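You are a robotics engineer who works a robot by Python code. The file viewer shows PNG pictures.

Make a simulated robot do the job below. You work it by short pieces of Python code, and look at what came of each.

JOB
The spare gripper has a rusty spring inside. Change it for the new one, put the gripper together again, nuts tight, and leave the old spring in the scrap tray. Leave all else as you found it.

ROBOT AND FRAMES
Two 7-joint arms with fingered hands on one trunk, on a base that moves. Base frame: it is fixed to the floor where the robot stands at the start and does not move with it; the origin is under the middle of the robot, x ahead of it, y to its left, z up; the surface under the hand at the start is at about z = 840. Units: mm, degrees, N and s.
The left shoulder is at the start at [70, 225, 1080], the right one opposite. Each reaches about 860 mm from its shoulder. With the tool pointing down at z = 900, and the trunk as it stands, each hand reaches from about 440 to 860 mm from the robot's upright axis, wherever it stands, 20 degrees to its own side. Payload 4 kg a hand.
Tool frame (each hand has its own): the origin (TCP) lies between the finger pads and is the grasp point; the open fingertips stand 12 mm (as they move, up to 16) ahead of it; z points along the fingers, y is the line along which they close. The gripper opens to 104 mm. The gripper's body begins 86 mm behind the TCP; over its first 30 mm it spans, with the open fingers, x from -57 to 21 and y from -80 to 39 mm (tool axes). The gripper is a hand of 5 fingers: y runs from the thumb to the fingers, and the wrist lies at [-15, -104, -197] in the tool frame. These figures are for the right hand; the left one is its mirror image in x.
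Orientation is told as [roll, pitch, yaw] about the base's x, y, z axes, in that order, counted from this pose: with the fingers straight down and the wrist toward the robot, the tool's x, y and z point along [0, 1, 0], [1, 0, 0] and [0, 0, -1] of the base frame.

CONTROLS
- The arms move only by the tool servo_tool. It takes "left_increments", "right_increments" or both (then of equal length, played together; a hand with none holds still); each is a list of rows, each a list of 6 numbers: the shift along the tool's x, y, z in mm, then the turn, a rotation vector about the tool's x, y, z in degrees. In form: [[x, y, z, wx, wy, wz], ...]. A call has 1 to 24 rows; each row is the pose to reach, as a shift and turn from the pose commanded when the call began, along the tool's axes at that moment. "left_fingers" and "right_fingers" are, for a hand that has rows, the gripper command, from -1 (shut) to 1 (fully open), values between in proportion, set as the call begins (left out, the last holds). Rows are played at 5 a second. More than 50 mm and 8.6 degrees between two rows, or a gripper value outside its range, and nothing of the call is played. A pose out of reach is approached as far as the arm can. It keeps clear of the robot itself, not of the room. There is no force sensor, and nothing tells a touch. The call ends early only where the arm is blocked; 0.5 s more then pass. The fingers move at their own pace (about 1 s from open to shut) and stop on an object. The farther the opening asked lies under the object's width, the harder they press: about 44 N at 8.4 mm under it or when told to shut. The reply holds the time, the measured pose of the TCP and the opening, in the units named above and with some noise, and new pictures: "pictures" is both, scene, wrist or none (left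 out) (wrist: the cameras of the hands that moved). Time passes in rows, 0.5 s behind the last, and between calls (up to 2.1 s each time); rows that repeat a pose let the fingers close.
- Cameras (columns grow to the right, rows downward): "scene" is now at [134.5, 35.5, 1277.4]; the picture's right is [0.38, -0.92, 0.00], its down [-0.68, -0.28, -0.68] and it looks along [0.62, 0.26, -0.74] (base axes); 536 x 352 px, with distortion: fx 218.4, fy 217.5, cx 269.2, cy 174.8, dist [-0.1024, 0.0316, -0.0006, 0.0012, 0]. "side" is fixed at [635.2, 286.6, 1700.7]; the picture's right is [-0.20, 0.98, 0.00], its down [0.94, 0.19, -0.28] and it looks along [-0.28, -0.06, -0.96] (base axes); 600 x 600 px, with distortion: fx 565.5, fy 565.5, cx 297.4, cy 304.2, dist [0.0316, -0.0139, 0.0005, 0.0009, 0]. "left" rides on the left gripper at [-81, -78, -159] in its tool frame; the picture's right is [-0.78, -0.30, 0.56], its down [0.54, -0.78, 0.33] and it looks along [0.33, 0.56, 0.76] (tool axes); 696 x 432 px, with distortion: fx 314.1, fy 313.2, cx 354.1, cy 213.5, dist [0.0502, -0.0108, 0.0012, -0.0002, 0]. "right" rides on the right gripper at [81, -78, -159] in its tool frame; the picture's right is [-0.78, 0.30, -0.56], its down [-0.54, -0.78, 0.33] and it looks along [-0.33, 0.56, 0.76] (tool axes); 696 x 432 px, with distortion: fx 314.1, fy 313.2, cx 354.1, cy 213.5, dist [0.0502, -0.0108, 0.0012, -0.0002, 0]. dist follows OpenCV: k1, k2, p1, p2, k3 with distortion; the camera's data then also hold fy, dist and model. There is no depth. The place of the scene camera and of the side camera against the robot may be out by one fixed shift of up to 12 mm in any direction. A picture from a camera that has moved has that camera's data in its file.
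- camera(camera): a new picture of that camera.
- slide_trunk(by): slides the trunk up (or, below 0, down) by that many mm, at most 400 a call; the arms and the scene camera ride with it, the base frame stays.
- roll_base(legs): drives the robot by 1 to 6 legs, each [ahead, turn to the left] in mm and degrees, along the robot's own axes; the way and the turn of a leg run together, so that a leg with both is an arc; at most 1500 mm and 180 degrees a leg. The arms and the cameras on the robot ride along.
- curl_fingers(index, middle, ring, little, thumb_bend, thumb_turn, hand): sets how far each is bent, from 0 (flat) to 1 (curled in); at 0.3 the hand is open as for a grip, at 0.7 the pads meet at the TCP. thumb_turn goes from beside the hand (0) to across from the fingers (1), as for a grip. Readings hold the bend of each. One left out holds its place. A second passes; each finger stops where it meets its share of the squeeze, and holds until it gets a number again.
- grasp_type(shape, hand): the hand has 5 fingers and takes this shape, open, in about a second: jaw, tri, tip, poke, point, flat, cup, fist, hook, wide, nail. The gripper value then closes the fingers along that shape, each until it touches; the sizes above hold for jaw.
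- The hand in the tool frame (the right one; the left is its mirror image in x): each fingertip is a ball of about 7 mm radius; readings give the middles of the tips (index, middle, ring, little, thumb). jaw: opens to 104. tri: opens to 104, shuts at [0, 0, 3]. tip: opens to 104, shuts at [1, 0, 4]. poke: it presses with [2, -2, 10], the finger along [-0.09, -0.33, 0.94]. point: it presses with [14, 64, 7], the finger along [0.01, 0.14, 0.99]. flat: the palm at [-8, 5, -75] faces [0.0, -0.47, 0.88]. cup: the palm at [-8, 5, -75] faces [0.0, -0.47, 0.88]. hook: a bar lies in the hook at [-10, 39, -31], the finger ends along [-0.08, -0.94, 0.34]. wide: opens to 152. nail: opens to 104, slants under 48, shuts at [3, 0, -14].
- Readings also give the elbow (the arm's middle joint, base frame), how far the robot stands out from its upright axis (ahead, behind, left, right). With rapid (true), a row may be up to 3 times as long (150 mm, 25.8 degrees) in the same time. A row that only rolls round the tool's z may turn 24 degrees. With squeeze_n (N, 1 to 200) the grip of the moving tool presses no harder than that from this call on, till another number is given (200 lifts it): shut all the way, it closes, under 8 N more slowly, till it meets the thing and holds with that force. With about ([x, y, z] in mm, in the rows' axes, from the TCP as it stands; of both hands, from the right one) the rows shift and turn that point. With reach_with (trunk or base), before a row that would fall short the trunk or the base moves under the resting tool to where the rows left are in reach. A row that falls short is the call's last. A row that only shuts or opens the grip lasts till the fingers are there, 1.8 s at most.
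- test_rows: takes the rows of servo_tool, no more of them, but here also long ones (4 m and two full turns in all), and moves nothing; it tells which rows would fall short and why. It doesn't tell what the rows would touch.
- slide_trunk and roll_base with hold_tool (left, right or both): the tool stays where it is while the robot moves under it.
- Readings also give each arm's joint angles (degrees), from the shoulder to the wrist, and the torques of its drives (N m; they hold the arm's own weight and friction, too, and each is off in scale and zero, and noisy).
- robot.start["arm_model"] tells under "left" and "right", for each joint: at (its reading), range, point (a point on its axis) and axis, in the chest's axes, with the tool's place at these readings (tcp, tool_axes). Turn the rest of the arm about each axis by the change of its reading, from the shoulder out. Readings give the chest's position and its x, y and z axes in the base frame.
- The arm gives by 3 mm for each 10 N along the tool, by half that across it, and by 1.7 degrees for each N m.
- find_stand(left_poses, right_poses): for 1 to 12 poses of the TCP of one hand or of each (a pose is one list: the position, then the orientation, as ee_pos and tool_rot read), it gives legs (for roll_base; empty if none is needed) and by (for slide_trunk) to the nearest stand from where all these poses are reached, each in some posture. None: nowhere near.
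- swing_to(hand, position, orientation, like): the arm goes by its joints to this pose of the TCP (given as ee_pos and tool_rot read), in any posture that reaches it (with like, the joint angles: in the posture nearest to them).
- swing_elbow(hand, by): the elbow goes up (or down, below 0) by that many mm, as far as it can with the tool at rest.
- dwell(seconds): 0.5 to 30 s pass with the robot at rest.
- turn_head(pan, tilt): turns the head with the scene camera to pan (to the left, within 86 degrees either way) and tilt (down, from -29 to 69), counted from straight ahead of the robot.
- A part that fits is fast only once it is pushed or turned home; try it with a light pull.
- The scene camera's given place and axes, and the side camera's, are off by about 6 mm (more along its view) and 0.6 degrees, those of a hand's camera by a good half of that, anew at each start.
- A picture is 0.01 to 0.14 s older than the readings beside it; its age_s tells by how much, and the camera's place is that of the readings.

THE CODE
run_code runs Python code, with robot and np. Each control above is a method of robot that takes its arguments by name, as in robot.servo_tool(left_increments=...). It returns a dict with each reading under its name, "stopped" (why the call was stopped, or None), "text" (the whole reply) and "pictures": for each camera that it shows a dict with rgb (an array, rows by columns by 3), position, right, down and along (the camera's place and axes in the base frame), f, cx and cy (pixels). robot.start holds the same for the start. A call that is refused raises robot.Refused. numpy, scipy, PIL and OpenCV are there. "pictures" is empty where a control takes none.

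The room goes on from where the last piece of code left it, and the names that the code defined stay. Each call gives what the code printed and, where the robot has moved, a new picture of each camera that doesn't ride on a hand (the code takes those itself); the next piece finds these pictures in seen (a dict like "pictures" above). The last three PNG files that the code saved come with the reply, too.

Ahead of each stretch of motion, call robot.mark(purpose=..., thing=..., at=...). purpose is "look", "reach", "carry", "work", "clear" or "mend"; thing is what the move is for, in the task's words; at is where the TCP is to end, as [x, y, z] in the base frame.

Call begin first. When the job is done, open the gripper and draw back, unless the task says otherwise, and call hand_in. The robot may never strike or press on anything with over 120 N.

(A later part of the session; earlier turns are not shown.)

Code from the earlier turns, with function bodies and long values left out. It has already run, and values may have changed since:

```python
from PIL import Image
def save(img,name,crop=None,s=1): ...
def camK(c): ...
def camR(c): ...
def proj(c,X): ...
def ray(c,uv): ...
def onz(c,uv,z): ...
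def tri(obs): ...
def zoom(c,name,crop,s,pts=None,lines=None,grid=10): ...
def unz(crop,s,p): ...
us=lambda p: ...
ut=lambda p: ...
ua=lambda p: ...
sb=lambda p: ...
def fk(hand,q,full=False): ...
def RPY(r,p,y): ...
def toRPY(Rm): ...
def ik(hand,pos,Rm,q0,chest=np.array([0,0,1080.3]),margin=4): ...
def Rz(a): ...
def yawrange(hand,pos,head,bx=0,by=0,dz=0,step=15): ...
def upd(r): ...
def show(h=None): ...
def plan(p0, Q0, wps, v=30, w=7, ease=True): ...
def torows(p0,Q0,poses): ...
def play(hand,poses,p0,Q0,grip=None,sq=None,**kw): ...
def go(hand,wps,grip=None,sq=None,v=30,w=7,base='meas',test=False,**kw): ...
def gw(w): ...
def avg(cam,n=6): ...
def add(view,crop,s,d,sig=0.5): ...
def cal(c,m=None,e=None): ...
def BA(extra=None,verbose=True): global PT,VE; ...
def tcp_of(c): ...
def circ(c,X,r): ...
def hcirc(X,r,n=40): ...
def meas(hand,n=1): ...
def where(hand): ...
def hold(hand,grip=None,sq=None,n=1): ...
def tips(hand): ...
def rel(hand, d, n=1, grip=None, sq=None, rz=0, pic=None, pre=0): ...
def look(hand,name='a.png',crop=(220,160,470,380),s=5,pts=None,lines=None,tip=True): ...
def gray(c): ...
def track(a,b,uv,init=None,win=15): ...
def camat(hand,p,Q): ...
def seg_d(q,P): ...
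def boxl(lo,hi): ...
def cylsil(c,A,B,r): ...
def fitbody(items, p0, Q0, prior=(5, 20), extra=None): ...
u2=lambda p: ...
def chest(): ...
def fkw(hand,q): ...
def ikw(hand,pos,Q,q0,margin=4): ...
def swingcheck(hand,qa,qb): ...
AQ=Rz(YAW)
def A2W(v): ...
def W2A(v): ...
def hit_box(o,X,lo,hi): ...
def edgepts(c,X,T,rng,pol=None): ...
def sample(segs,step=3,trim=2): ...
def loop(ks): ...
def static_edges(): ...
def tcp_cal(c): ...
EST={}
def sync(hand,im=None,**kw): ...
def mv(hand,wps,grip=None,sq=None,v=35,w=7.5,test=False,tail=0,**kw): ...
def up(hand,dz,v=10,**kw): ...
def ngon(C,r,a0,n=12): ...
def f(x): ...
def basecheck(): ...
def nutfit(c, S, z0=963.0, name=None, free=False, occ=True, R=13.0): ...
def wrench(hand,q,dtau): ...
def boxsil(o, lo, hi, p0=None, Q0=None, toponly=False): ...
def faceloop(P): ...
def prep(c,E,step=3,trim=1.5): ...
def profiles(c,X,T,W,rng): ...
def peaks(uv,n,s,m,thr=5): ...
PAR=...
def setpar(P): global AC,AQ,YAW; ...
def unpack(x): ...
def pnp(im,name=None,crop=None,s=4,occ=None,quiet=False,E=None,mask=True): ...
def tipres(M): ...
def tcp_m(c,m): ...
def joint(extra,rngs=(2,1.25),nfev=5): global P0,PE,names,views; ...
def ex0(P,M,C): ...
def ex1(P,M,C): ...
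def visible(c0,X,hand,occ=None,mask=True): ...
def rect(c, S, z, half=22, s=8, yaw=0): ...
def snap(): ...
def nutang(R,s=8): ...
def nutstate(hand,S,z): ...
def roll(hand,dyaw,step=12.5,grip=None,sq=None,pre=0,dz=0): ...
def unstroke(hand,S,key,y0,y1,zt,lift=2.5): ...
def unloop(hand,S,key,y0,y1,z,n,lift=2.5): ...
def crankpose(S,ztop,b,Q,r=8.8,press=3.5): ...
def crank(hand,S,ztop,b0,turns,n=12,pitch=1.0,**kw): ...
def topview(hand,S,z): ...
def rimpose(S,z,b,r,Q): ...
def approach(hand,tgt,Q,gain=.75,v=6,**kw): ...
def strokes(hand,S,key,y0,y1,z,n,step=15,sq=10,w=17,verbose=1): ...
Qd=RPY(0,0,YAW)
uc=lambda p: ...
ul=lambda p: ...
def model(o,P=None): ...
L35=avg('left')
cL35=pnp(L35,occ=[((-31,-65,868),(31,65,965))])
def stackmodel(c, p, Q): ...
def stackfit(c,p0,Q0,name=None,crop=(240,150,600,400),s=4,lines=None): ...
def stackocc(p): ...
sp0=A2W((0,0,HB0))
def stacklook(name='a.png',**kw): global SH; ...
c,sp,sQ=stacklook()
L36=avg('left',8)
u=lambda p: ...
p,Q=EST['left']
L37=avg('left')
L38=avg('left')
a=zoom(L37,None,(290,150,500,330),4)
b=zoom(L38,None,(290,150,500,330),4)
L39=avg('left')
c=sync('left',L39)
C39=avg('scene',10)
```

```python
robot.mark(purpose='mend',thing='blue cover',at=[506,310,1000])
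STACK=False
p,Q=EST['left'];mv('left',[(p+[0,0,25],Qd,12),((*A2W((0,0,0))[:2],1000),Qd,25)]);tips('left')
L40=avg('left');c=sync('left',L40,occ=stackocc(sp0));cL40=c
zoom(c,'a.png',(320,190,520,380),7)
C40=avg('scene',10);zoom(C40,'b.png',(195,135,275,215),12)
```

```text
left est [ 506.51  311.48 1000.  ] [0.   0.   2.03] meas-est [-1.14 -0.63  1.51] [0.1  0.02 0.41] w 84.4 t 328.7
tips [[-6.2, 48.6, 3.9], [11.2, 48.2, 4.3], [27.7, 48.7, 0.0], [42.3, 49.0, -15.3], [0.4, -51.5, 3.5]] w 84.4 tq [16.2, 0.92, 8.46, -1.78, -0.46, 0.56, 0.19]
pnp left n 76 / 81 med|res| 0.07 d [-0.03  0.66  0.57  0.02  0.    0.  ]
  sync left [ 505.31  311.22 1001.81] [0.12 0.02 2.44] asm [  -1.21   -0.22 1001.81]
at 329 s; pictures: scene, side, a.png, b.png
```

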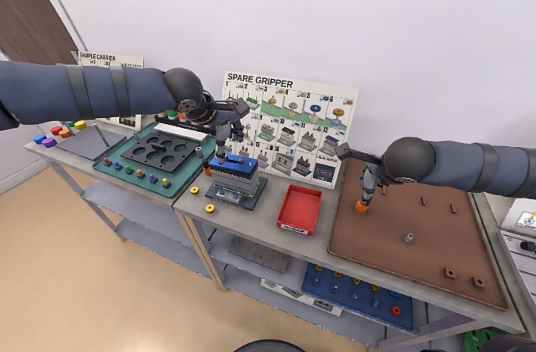

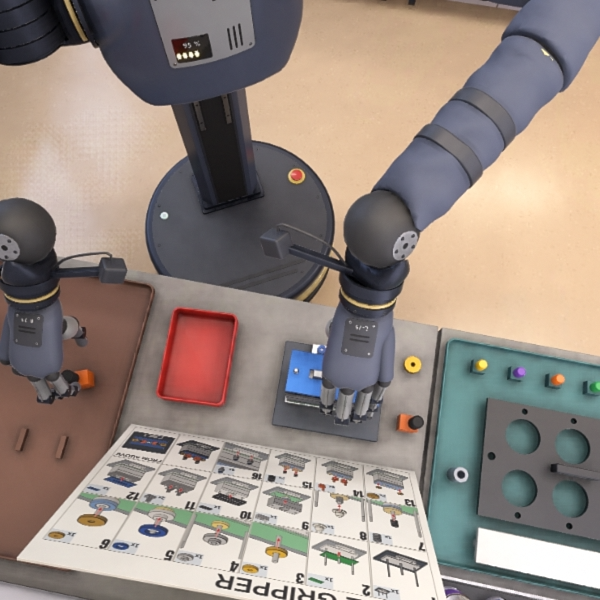

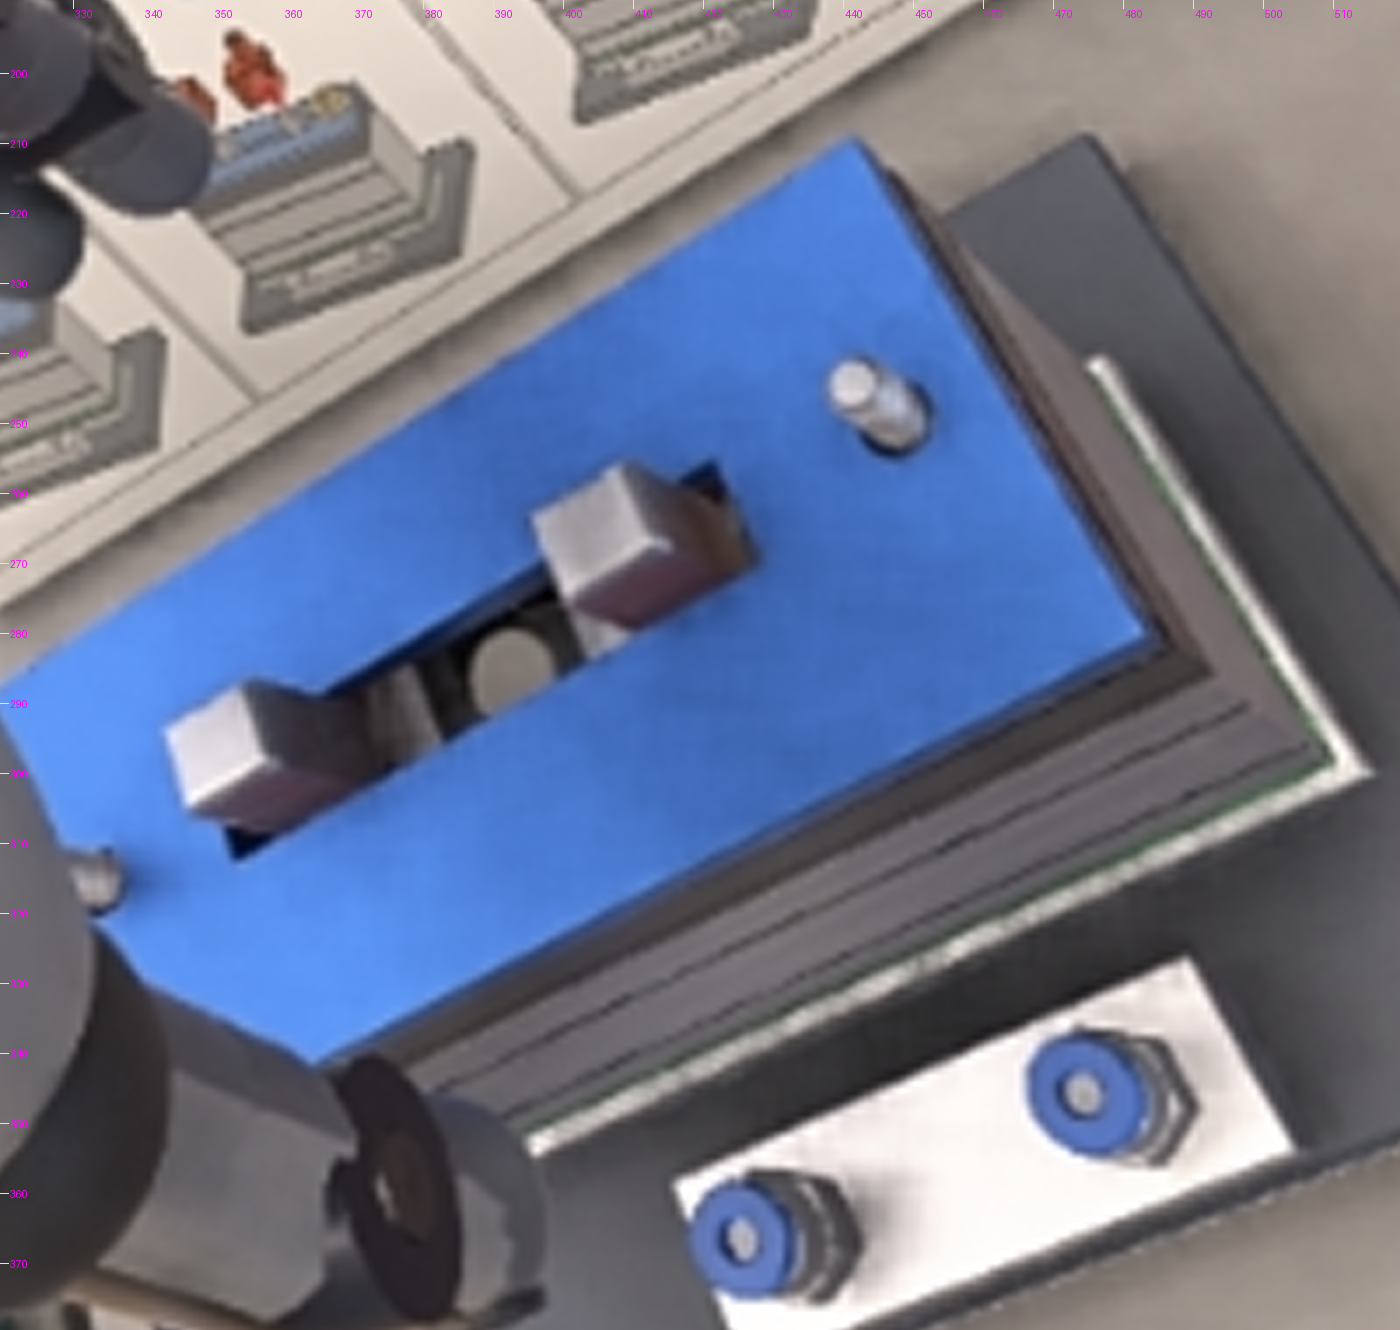

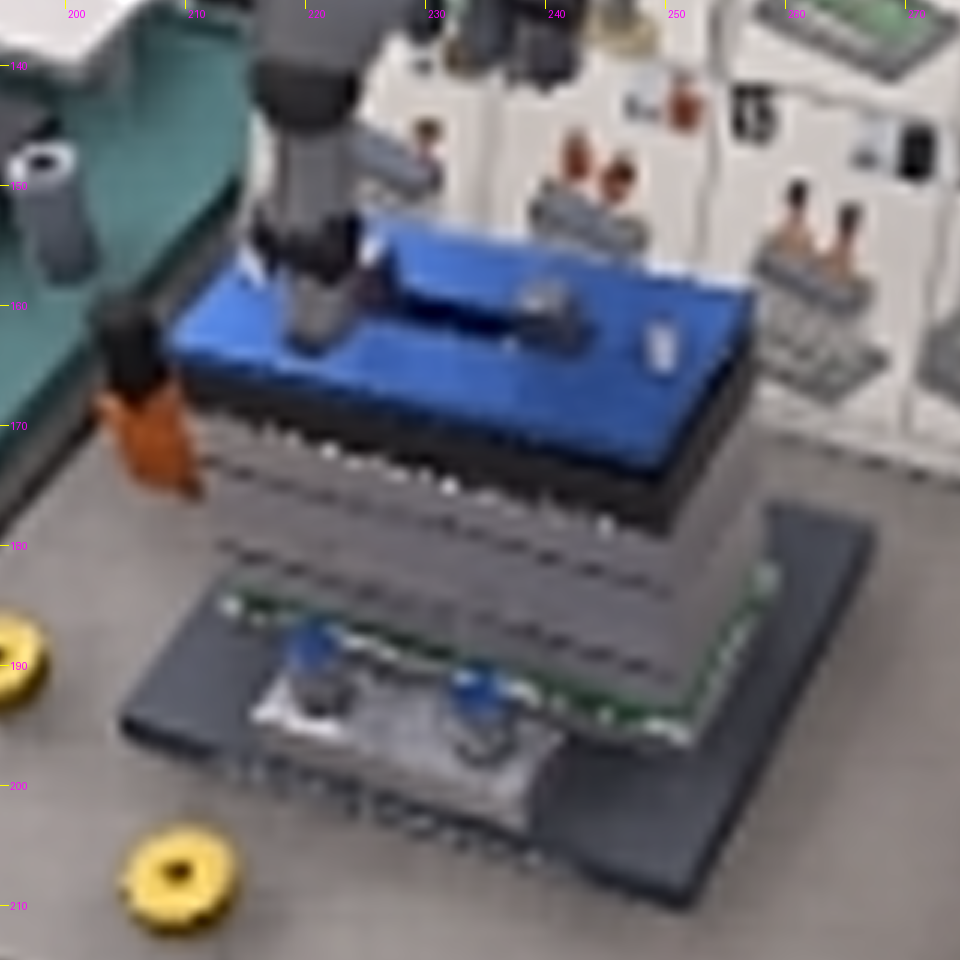

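```python
import inspect
S50=avg('side',8); C50=avg('scene',8); L50=avg('left',8); R50=avg('right',8)
Image.fromarray(S50['rgb']).resize((1200,1200),Image.BICUBIC).save('a.png')
Image.fromarray(C50['rgb']).resize((1608,1056),Image.BICUBIC).save('b.png')
Image.fromarray(L50['rgb']).resize((1392,864),Image.BICUBIC).save('c.png')
show()
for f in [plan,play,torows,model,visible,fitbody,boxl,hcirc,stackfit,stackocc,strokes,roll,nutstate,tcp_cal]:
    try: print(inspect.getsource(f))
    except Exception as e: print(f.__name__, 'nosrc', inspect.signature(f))
print(PAR,PT)
```

```text
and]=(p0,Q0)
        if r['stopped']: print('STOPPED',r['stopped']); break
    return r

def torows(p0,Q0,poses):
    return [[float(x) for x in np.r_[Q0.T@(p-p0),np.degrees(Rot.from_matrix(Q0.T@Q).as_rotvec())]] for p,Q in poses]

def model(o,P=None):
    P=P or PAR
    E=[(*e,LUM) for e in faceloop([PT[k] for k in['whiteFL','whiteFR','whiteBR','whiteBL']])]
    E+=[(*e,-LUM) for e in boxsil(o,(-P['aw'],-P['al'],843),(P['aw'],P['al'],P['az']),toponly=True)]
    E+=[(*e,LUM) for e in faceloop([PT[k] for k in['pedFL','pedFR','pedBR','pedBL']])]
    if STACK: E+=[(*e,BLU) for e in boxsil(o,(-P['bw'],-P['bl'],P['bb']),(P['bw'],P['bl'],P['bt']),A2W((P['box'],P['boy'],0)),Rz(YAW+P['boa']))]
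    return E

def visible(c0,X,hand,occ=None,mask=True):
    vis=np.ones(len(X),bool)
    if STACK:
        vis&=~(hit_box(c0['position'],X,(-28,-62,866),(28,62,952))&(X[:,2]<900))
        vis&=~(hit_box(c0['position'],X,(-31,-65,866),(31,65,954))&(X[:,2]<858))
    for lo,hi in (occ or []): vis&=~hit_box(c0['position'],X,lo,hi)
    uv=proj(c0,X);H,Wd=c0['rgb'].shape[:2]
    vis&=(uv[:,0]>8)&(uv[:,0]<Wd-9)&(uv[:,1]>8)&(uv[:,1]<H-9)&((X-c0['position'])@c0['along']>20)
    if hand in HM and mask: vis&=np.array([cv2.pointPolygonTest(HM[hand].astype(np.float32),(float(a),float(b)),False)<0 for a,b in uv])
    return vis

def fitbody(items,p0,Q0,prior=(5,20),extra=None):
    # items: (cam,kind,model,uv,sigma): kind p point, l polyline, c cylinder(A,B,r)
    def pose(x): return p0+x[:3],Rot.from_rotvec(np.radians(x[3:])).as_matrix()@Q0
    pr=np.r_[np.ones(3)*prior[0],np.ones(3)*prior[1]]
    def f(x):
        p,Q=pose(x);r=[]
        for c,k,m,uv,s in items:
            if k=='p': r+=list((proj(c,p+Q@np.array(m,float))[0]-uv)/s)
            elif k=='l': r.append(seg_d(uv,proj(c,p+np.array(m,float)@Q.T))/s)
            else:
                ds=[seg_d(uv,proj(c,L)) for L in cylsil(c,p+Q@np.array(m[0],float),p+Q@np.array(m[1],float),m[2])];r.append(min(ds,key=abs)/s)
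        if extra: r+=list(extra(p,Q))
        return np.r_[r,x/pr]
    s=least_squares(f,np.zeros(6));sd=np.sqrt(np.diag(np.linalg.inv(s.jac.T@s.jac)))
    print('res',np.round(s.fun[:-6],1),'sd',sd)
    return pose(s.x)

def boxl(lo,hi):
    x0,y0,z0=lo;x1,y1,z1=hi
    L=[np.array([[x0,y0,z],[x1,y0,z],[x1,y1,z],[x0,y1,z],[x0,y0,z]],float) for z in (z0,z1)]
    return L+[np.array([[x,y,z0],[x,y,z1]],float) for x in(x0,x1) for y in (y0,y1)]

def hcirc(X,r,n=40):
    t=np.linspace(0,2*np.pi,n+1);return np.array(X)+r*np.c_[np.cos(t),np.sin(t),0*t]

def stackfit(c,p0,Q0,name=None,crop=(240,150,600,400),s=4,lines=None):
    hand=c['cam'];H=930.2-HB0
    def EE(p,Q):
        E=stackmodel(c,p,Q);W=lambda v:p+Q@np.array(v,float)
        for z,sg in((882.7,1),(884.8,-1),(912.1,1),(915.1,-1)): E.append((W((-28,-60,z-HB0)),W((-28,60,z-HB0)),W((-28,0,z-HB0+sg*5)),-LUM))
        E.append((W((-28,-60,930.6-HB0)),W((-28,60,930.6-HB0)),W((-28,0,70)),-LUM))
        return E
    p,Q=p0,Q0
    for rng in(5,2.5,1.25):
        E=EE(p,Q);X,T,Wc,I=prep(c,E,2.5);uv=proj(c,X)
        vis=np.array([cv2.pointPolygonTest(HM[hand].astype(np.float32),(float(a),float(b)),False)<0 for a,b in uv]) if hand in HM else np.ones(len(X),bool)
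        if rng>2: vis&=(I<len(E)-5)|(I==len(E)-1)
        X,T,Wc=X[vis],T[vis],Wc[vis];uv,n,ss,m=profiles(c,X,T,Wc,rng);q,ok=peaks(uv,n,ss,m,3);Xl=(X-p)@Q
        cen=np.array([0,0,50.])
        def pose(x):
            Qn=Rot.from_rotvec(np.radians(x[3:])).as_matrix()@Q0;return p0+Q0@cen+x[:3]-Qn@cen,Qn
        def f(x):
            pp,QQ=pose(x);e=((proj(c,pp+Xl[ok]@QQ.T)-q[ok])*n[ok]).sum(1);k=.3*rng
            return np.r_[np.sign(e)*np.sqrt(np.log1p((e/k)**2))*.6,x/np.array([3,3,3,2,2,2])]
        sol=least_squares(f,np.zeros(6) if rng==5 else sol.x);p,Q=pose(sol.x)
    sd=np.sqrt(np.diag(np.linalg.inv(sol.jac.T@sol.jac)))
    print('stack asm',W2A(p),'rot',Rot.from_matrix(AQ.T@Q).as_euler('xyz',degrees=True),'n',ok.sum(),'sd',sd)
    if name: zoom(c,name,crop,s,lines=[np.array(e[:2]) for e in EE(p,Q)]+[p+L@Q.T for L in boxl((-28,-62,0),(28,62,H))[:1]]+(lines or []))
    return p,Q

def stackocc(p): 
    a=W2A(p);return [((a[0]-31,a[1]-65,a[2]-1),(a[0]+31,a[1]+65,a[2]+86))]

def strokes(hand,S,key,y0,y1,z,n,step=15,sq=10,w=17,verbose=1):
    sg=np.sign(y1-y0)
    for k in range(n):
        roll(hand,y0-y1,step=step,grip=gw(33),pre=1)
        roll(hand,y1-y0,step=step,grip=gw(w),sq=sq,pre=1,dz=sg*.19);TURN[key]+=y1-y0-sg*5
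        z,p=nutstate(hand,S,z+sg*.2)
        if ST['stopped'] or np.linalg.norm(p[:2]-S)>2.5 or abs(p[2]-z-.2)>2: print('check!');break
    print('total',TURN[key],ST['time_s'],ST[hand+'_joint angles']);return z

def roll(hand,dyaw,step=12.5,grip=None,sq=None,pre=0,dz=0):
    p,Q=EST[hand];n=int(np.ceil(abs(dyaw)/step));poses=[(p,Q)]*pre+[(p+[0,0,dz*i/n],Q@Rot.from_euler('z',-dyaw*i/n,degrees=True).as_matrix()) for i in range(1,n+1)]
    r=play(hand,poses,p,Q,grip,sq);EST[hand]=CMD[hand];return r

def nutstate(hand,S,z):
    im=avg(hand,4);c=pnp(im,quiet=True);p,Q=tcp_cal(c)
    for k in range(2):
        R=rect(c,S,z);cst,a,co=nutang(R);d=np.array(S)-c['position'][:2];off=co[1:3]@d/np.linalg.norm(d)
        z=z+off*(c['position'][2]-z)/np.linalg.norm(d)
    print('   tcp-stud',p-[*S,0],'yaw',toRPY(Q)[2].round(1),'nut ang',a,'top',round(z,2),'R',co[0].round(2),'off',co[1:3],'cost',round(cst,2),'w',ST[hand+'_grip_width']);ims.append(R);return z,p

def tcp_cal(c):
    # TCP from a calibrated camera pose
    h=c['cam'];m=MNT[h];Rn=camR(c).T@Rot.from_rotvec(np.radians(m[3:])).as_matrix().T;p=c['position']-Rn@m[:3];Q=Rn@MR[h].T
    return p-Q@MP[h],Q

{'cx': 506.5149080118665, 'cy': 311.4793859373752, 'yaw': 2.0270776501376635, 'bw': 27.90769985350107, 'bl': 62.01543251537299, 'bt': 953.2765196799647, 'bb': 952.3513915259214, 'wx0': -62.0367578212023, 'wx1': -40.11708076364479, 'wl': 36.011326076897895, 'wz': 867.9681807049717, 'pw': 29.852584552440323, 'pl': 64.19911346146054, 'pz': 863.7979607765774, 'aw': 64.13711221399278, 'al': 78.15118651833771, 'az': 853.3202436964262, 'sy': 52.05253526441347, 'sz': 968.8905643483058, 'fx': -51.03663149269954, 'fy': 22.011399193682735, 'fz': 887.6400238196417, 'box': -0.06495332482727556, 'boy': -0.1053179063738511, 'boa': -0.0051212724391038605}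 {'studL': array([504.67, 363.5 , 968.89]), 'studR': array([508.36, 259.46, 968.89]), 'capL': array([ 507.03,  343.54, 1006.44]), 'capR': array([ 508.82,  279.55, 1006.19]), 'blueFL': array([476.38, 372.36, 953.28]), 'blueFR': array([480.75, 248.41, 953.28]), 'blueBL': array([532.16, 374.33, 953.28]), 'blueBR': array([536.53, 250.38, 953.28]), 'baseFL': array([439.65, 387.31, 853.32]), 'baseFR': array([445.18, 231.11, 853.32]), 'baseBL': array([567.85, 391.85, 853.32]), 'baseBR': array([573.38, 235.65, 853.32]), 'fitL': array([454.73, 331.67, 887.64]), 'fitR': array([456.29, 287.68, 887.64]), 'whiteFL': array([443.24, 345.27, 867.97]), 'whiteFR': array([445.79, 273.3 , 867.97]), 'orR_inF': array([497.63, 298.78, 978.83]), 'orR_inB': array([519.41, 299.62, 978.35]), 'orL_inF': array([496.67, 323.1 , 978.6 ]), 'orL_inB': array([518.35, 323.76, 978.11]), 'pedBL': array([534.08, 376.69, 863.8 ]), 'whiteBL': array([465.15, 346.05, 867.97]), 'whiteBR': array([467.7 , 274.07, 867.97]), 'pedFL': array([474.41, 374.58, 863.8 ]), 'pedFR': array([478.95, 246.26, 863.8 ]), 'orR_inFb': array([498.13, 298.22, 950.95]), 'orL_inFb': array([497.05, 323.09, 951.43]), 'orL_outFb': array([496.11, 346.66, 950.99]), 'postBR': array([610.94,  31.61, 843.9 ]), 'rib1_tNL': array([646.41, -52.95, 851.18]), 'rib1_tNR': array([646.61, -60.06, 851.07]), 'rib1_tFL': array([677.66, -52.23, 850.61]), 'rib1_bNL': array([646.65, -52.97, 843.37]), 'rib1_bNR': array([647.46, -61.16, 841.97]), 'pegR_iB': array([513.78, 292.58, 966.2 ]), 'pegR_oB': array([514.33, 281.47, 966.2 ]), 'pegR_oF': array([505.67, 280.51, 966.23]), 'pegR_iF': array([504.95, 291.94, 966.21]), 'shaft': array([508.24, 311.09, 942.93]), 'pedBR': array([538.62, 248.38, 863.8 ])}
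at 329 s; pictures: a.png, b.png, c.png
```

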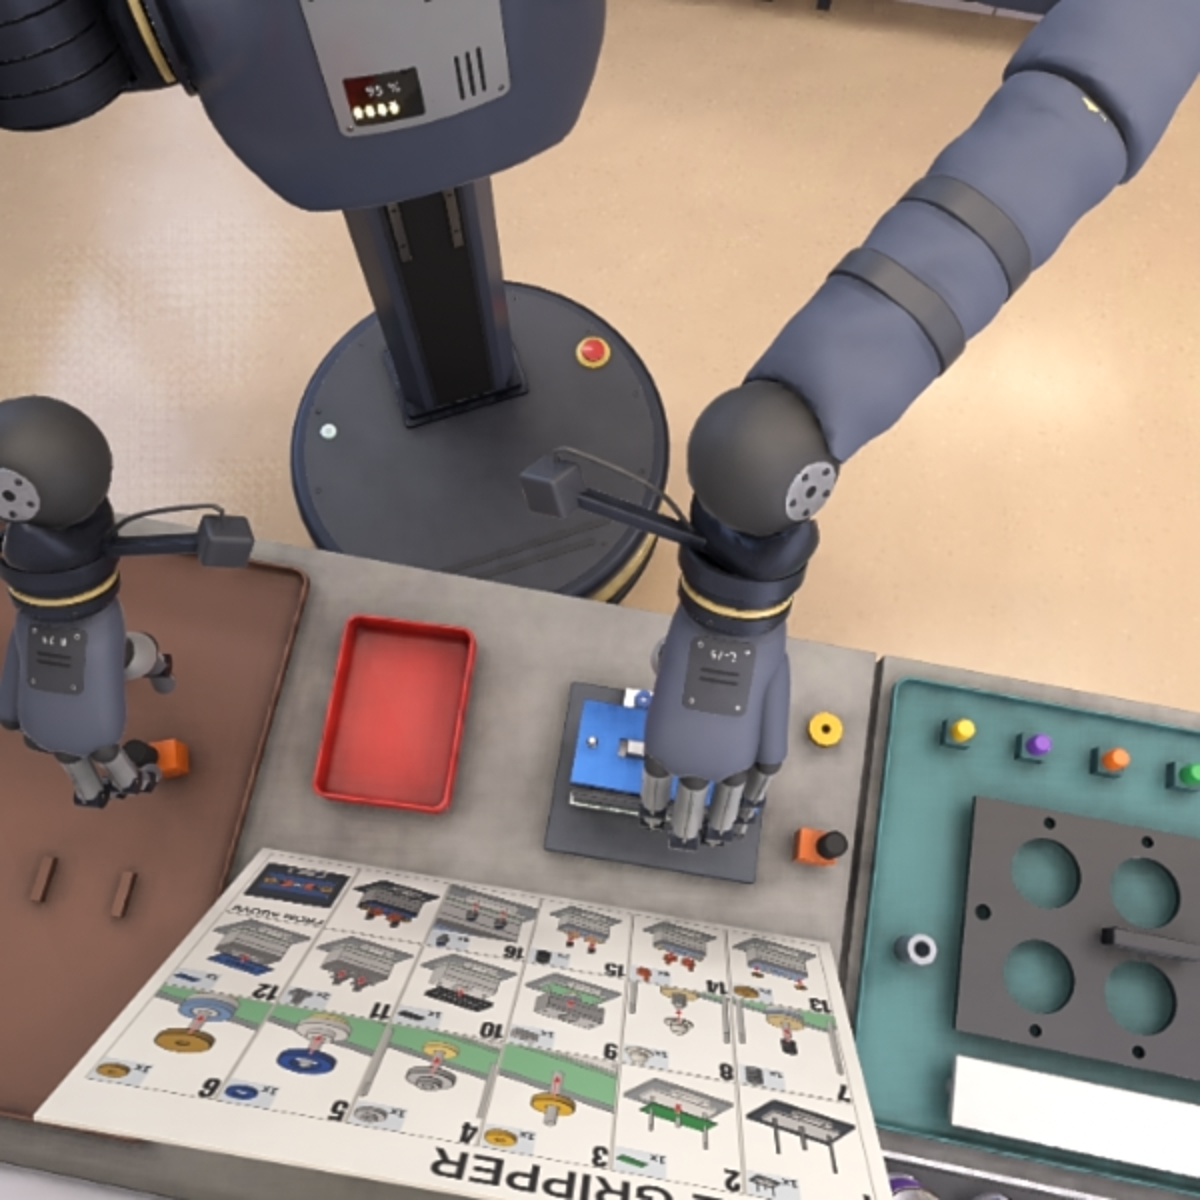

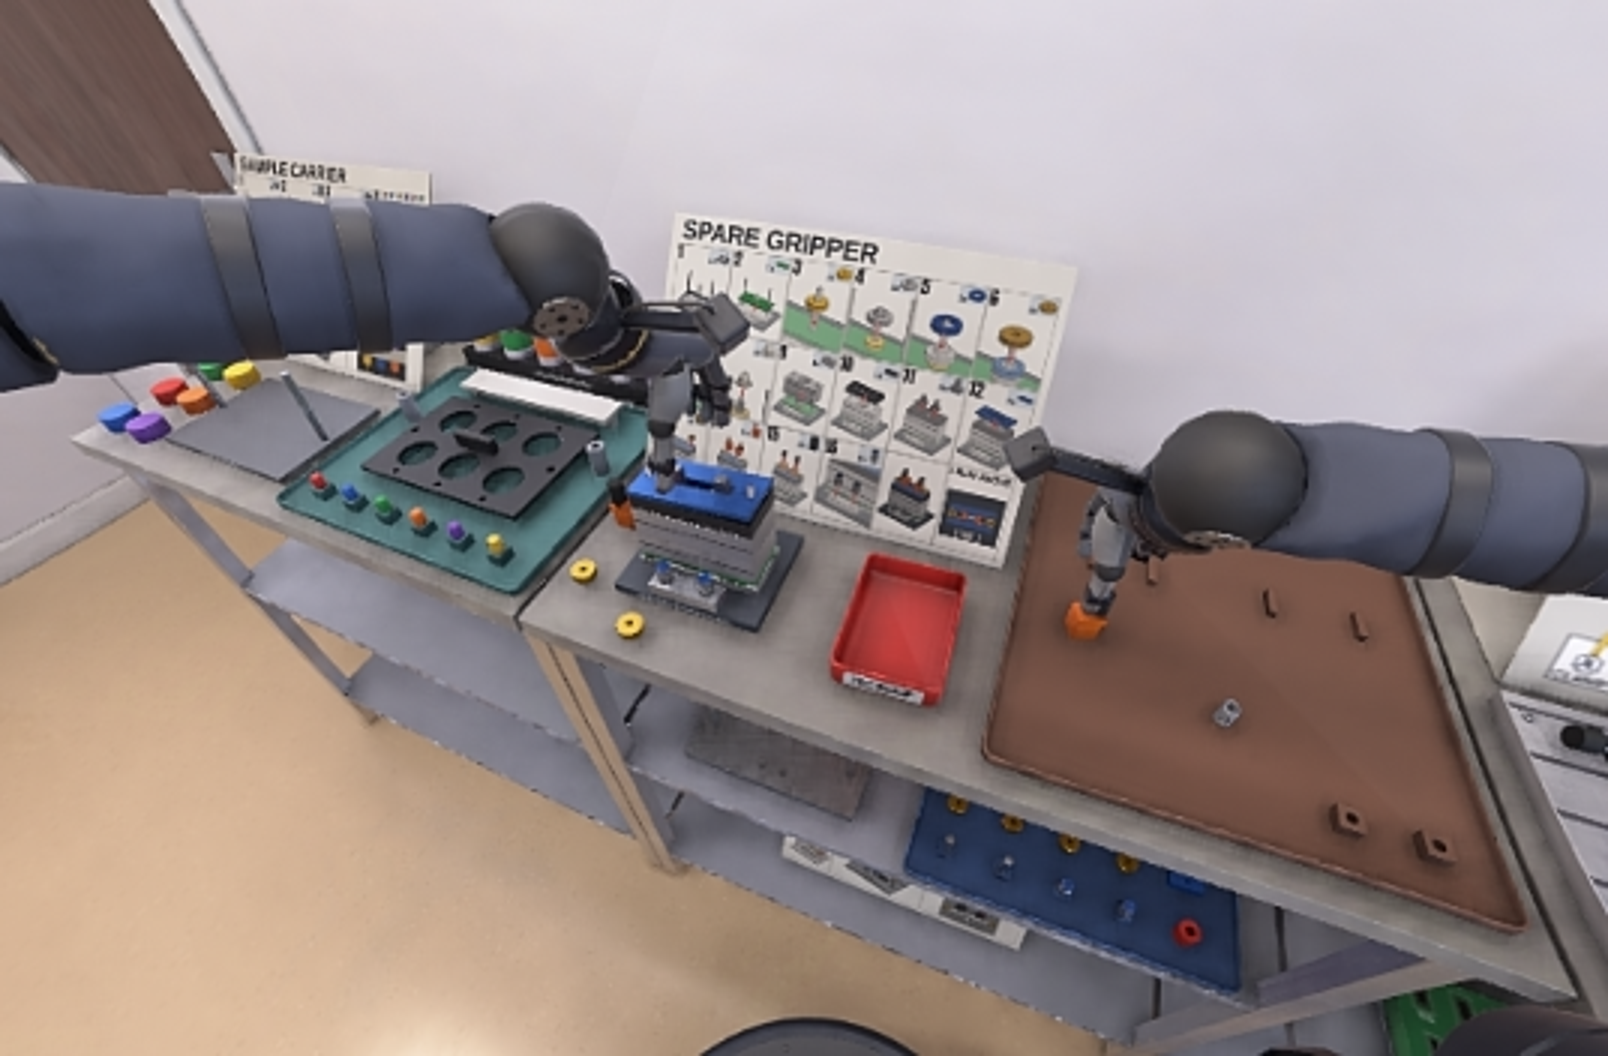

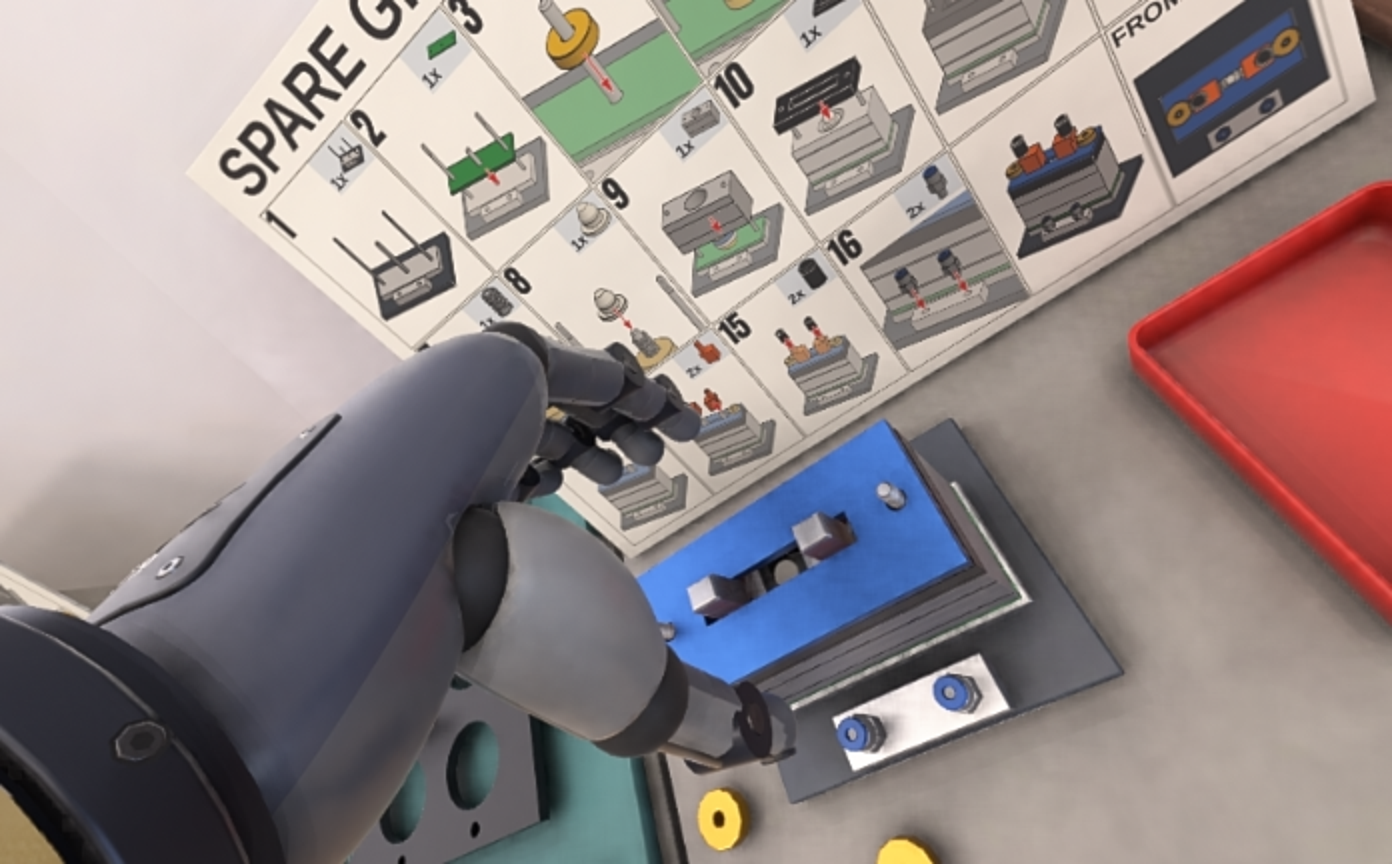

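```python
cL=pnp(L50,occ=stackocc(A2W((0,0,869))))
zoom(cL,'a.png',(310,195,530,385),6)
zoom(cL,'b.png',(335,240,465,325),11)
zoom(C50,'c.png',(200,140,275,215),14)
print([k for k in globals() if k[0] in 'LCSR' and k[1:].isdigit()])
```

```text
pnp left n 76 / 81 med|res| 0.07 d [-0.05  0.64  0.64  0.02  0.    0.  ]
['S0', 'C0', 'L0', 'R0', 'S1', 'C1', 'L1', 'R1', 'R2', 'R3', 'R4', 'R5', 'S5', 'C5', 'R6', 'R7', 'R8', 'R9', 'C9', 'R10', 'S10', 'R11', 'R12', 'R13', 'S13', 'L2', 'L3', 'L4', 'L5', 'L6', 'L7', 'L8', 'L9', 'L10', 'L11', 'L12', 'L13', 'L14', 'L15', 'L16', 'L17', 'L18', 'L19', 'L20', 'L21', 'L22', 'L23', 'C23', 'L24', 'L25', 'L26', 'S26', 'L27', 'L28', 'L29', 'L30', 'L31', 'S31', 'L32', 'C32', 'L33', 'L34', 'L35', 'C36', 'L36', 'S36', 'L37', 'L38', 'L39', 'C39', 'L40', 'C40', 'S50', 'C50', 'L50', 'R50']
at 329 s; pictures: a.png, b.png, c.png
```

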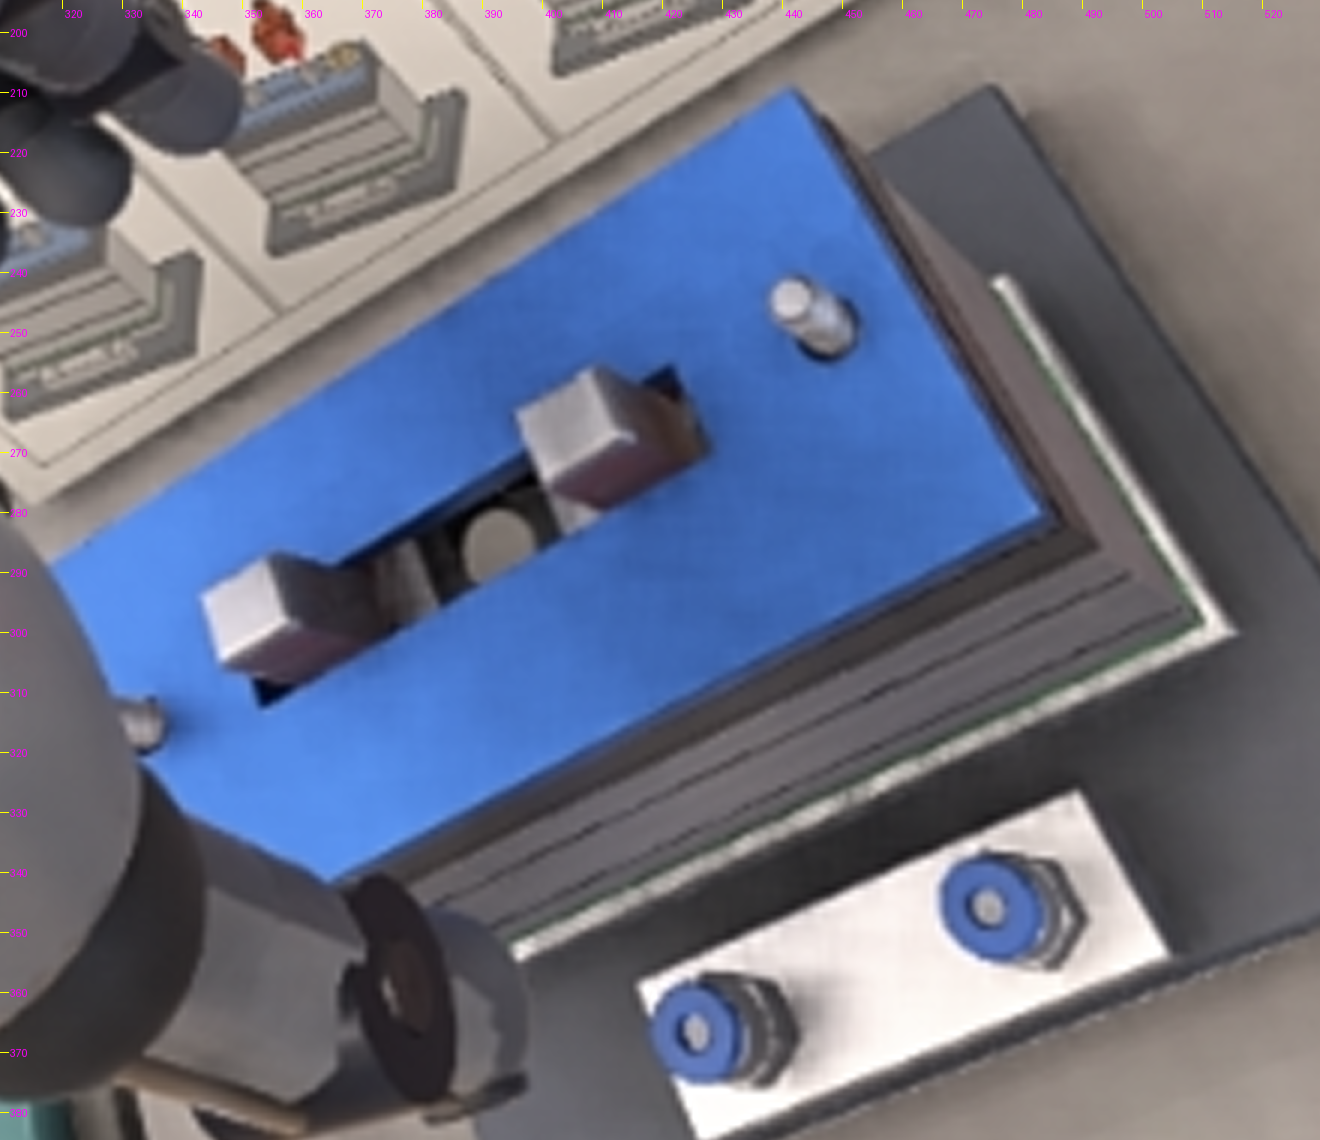

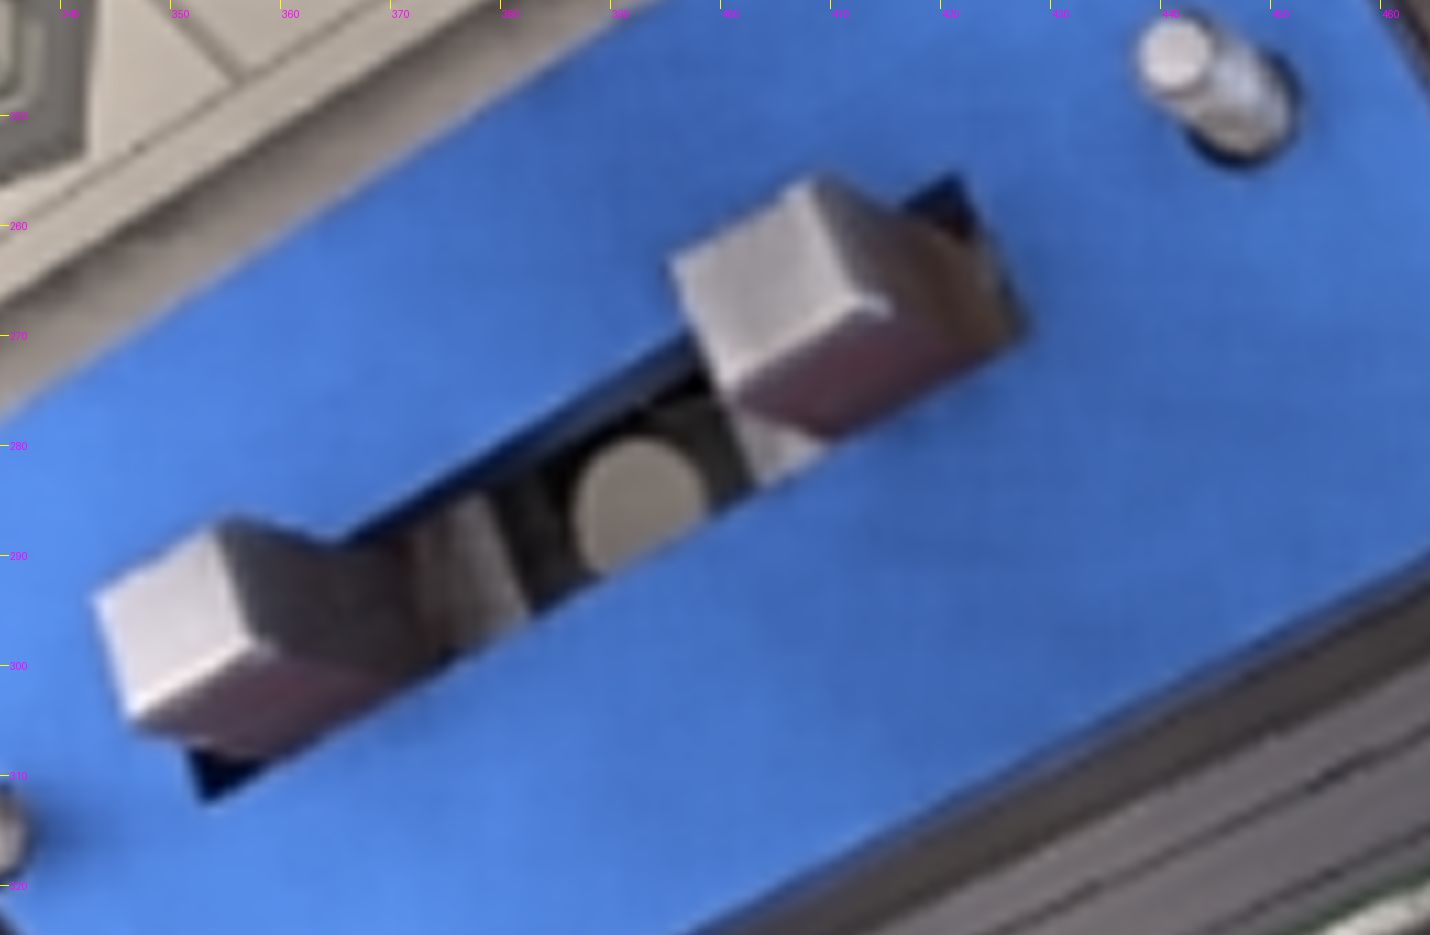

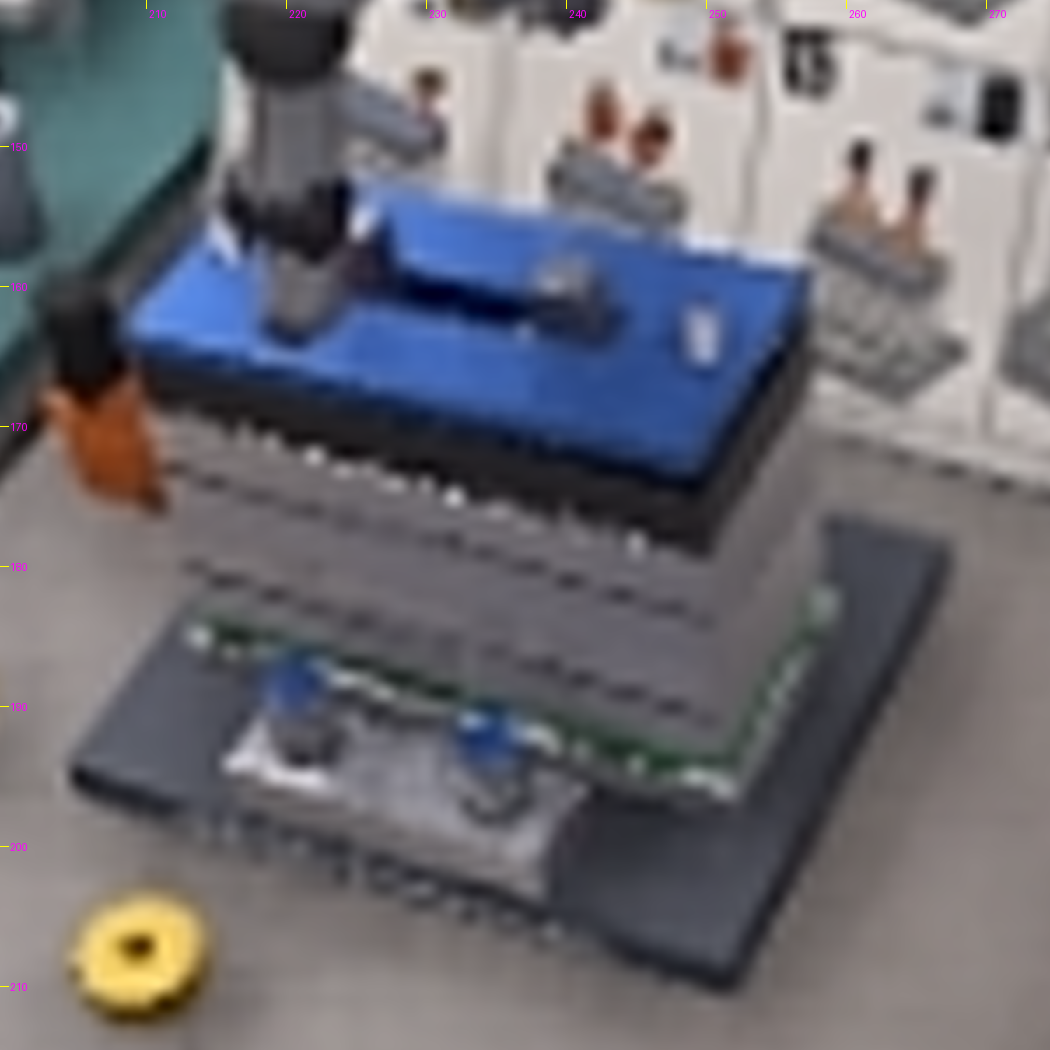

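```python
cr=(335,240,465,325)
# peg corners in b.png
for nm,pp in dict(L=[(92,598),(218,527),(262,650),(127,718)],R=[(670,262),(808,178),(862,300),(722,395)]).items():
    for z in (969.5,):
        print(nm,[np.round(W2A(onz(cL,unz(cr,11,p),z)),1) for p in pp])
cr2=(310,195,530,385)
for p in [(793,88),(1047,513)]:
    for z in (953.3,955,957): print(p,z,np.round(W2A(onz(cL,unz(cr2,6,p),z)),1))
for p in [(205,803),(958,175),(1028,325)]:
    for z in (953.3,955,957): print('slot',p,z,np.round(W2A(onz(cL,unz(cr,11,p),z)),1))
ims_=[]
for nm in ['L31','L32','L33','L34']:
    im=globals()[nm]; c=cal(im); u=proj(c,A2W((0,0,955)))[0]; print(nm,c['position'],u)
    ims_.append(zoom(c,None,(u[0]-80,u[1]-60,u[0]+80,u[1]+60),5))
W=Image.new('RGB',(1600,1200))
for i,a in enumerate(ims_): W.paste(a,((i%2)*800,(i//2)*600))
W.save('a.png')
```

```text
L [array([  4.3,  28.7, 969.5]), array([  4.1,  17.9, 969.5]), array([ -4.7,  17.6, 969.5]), array([ -4.2,  28.7, 969.5])]
R [array([  4.2, -18.4, 969.5]), array([  4.5, -28.8, 969.5]), array([ -4. , -28.7, 969.5]), array([ -4.9, -18.1, 969.5])]
(793, 88) 953.3 [ 29.7 -61.5 953.3]
(793, 88) 955 [ 28.8 -61.7 955. ]
(793, 88) 957 [ 27.8 -61.9 957. ]
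(1047, 513) 953.3 [-27.4 -61.8 953.3]
(1047, 513) 955 [-27.8 -62.  955. ]
(1047, 513) 957 [-28.3 -62.2 957. ]
slot (205, 803) 953.3 [ -5.9  34.4 953.3]
slot (205, 803) 955 [ -6.5  33.4 955. ]
slot (205, 803) 957 [ -7.2  32.2 957. ]
slot (958, 175) 953.3 [  6.6 -33.1 953.3]
slot (958, 175) 955 [  5.9 -33.6 955. ]
slot (958, 175) 957 [  5.  -34.1 957. ]
slot (1028, 325) 953.3 [ -4.4 -33.  953.3]
slot (1028, 325) 955 [ -5.  -33.4 955. ]
slot (1028, 325) 957 [ -5.7 -33.9 957. ]
L31 [ 428.92  218.44 1166.23] [385.86 286.97]
L32 [ 431.95  222.67 1104.07] [340.22 275.89]
L33 [ 430.91  221.25 1074.76] [305.24 261.03]
L34 [ 428.32  220.35 1077.78] [306.42 258.89]
at 329 s; pictures: a.png
```

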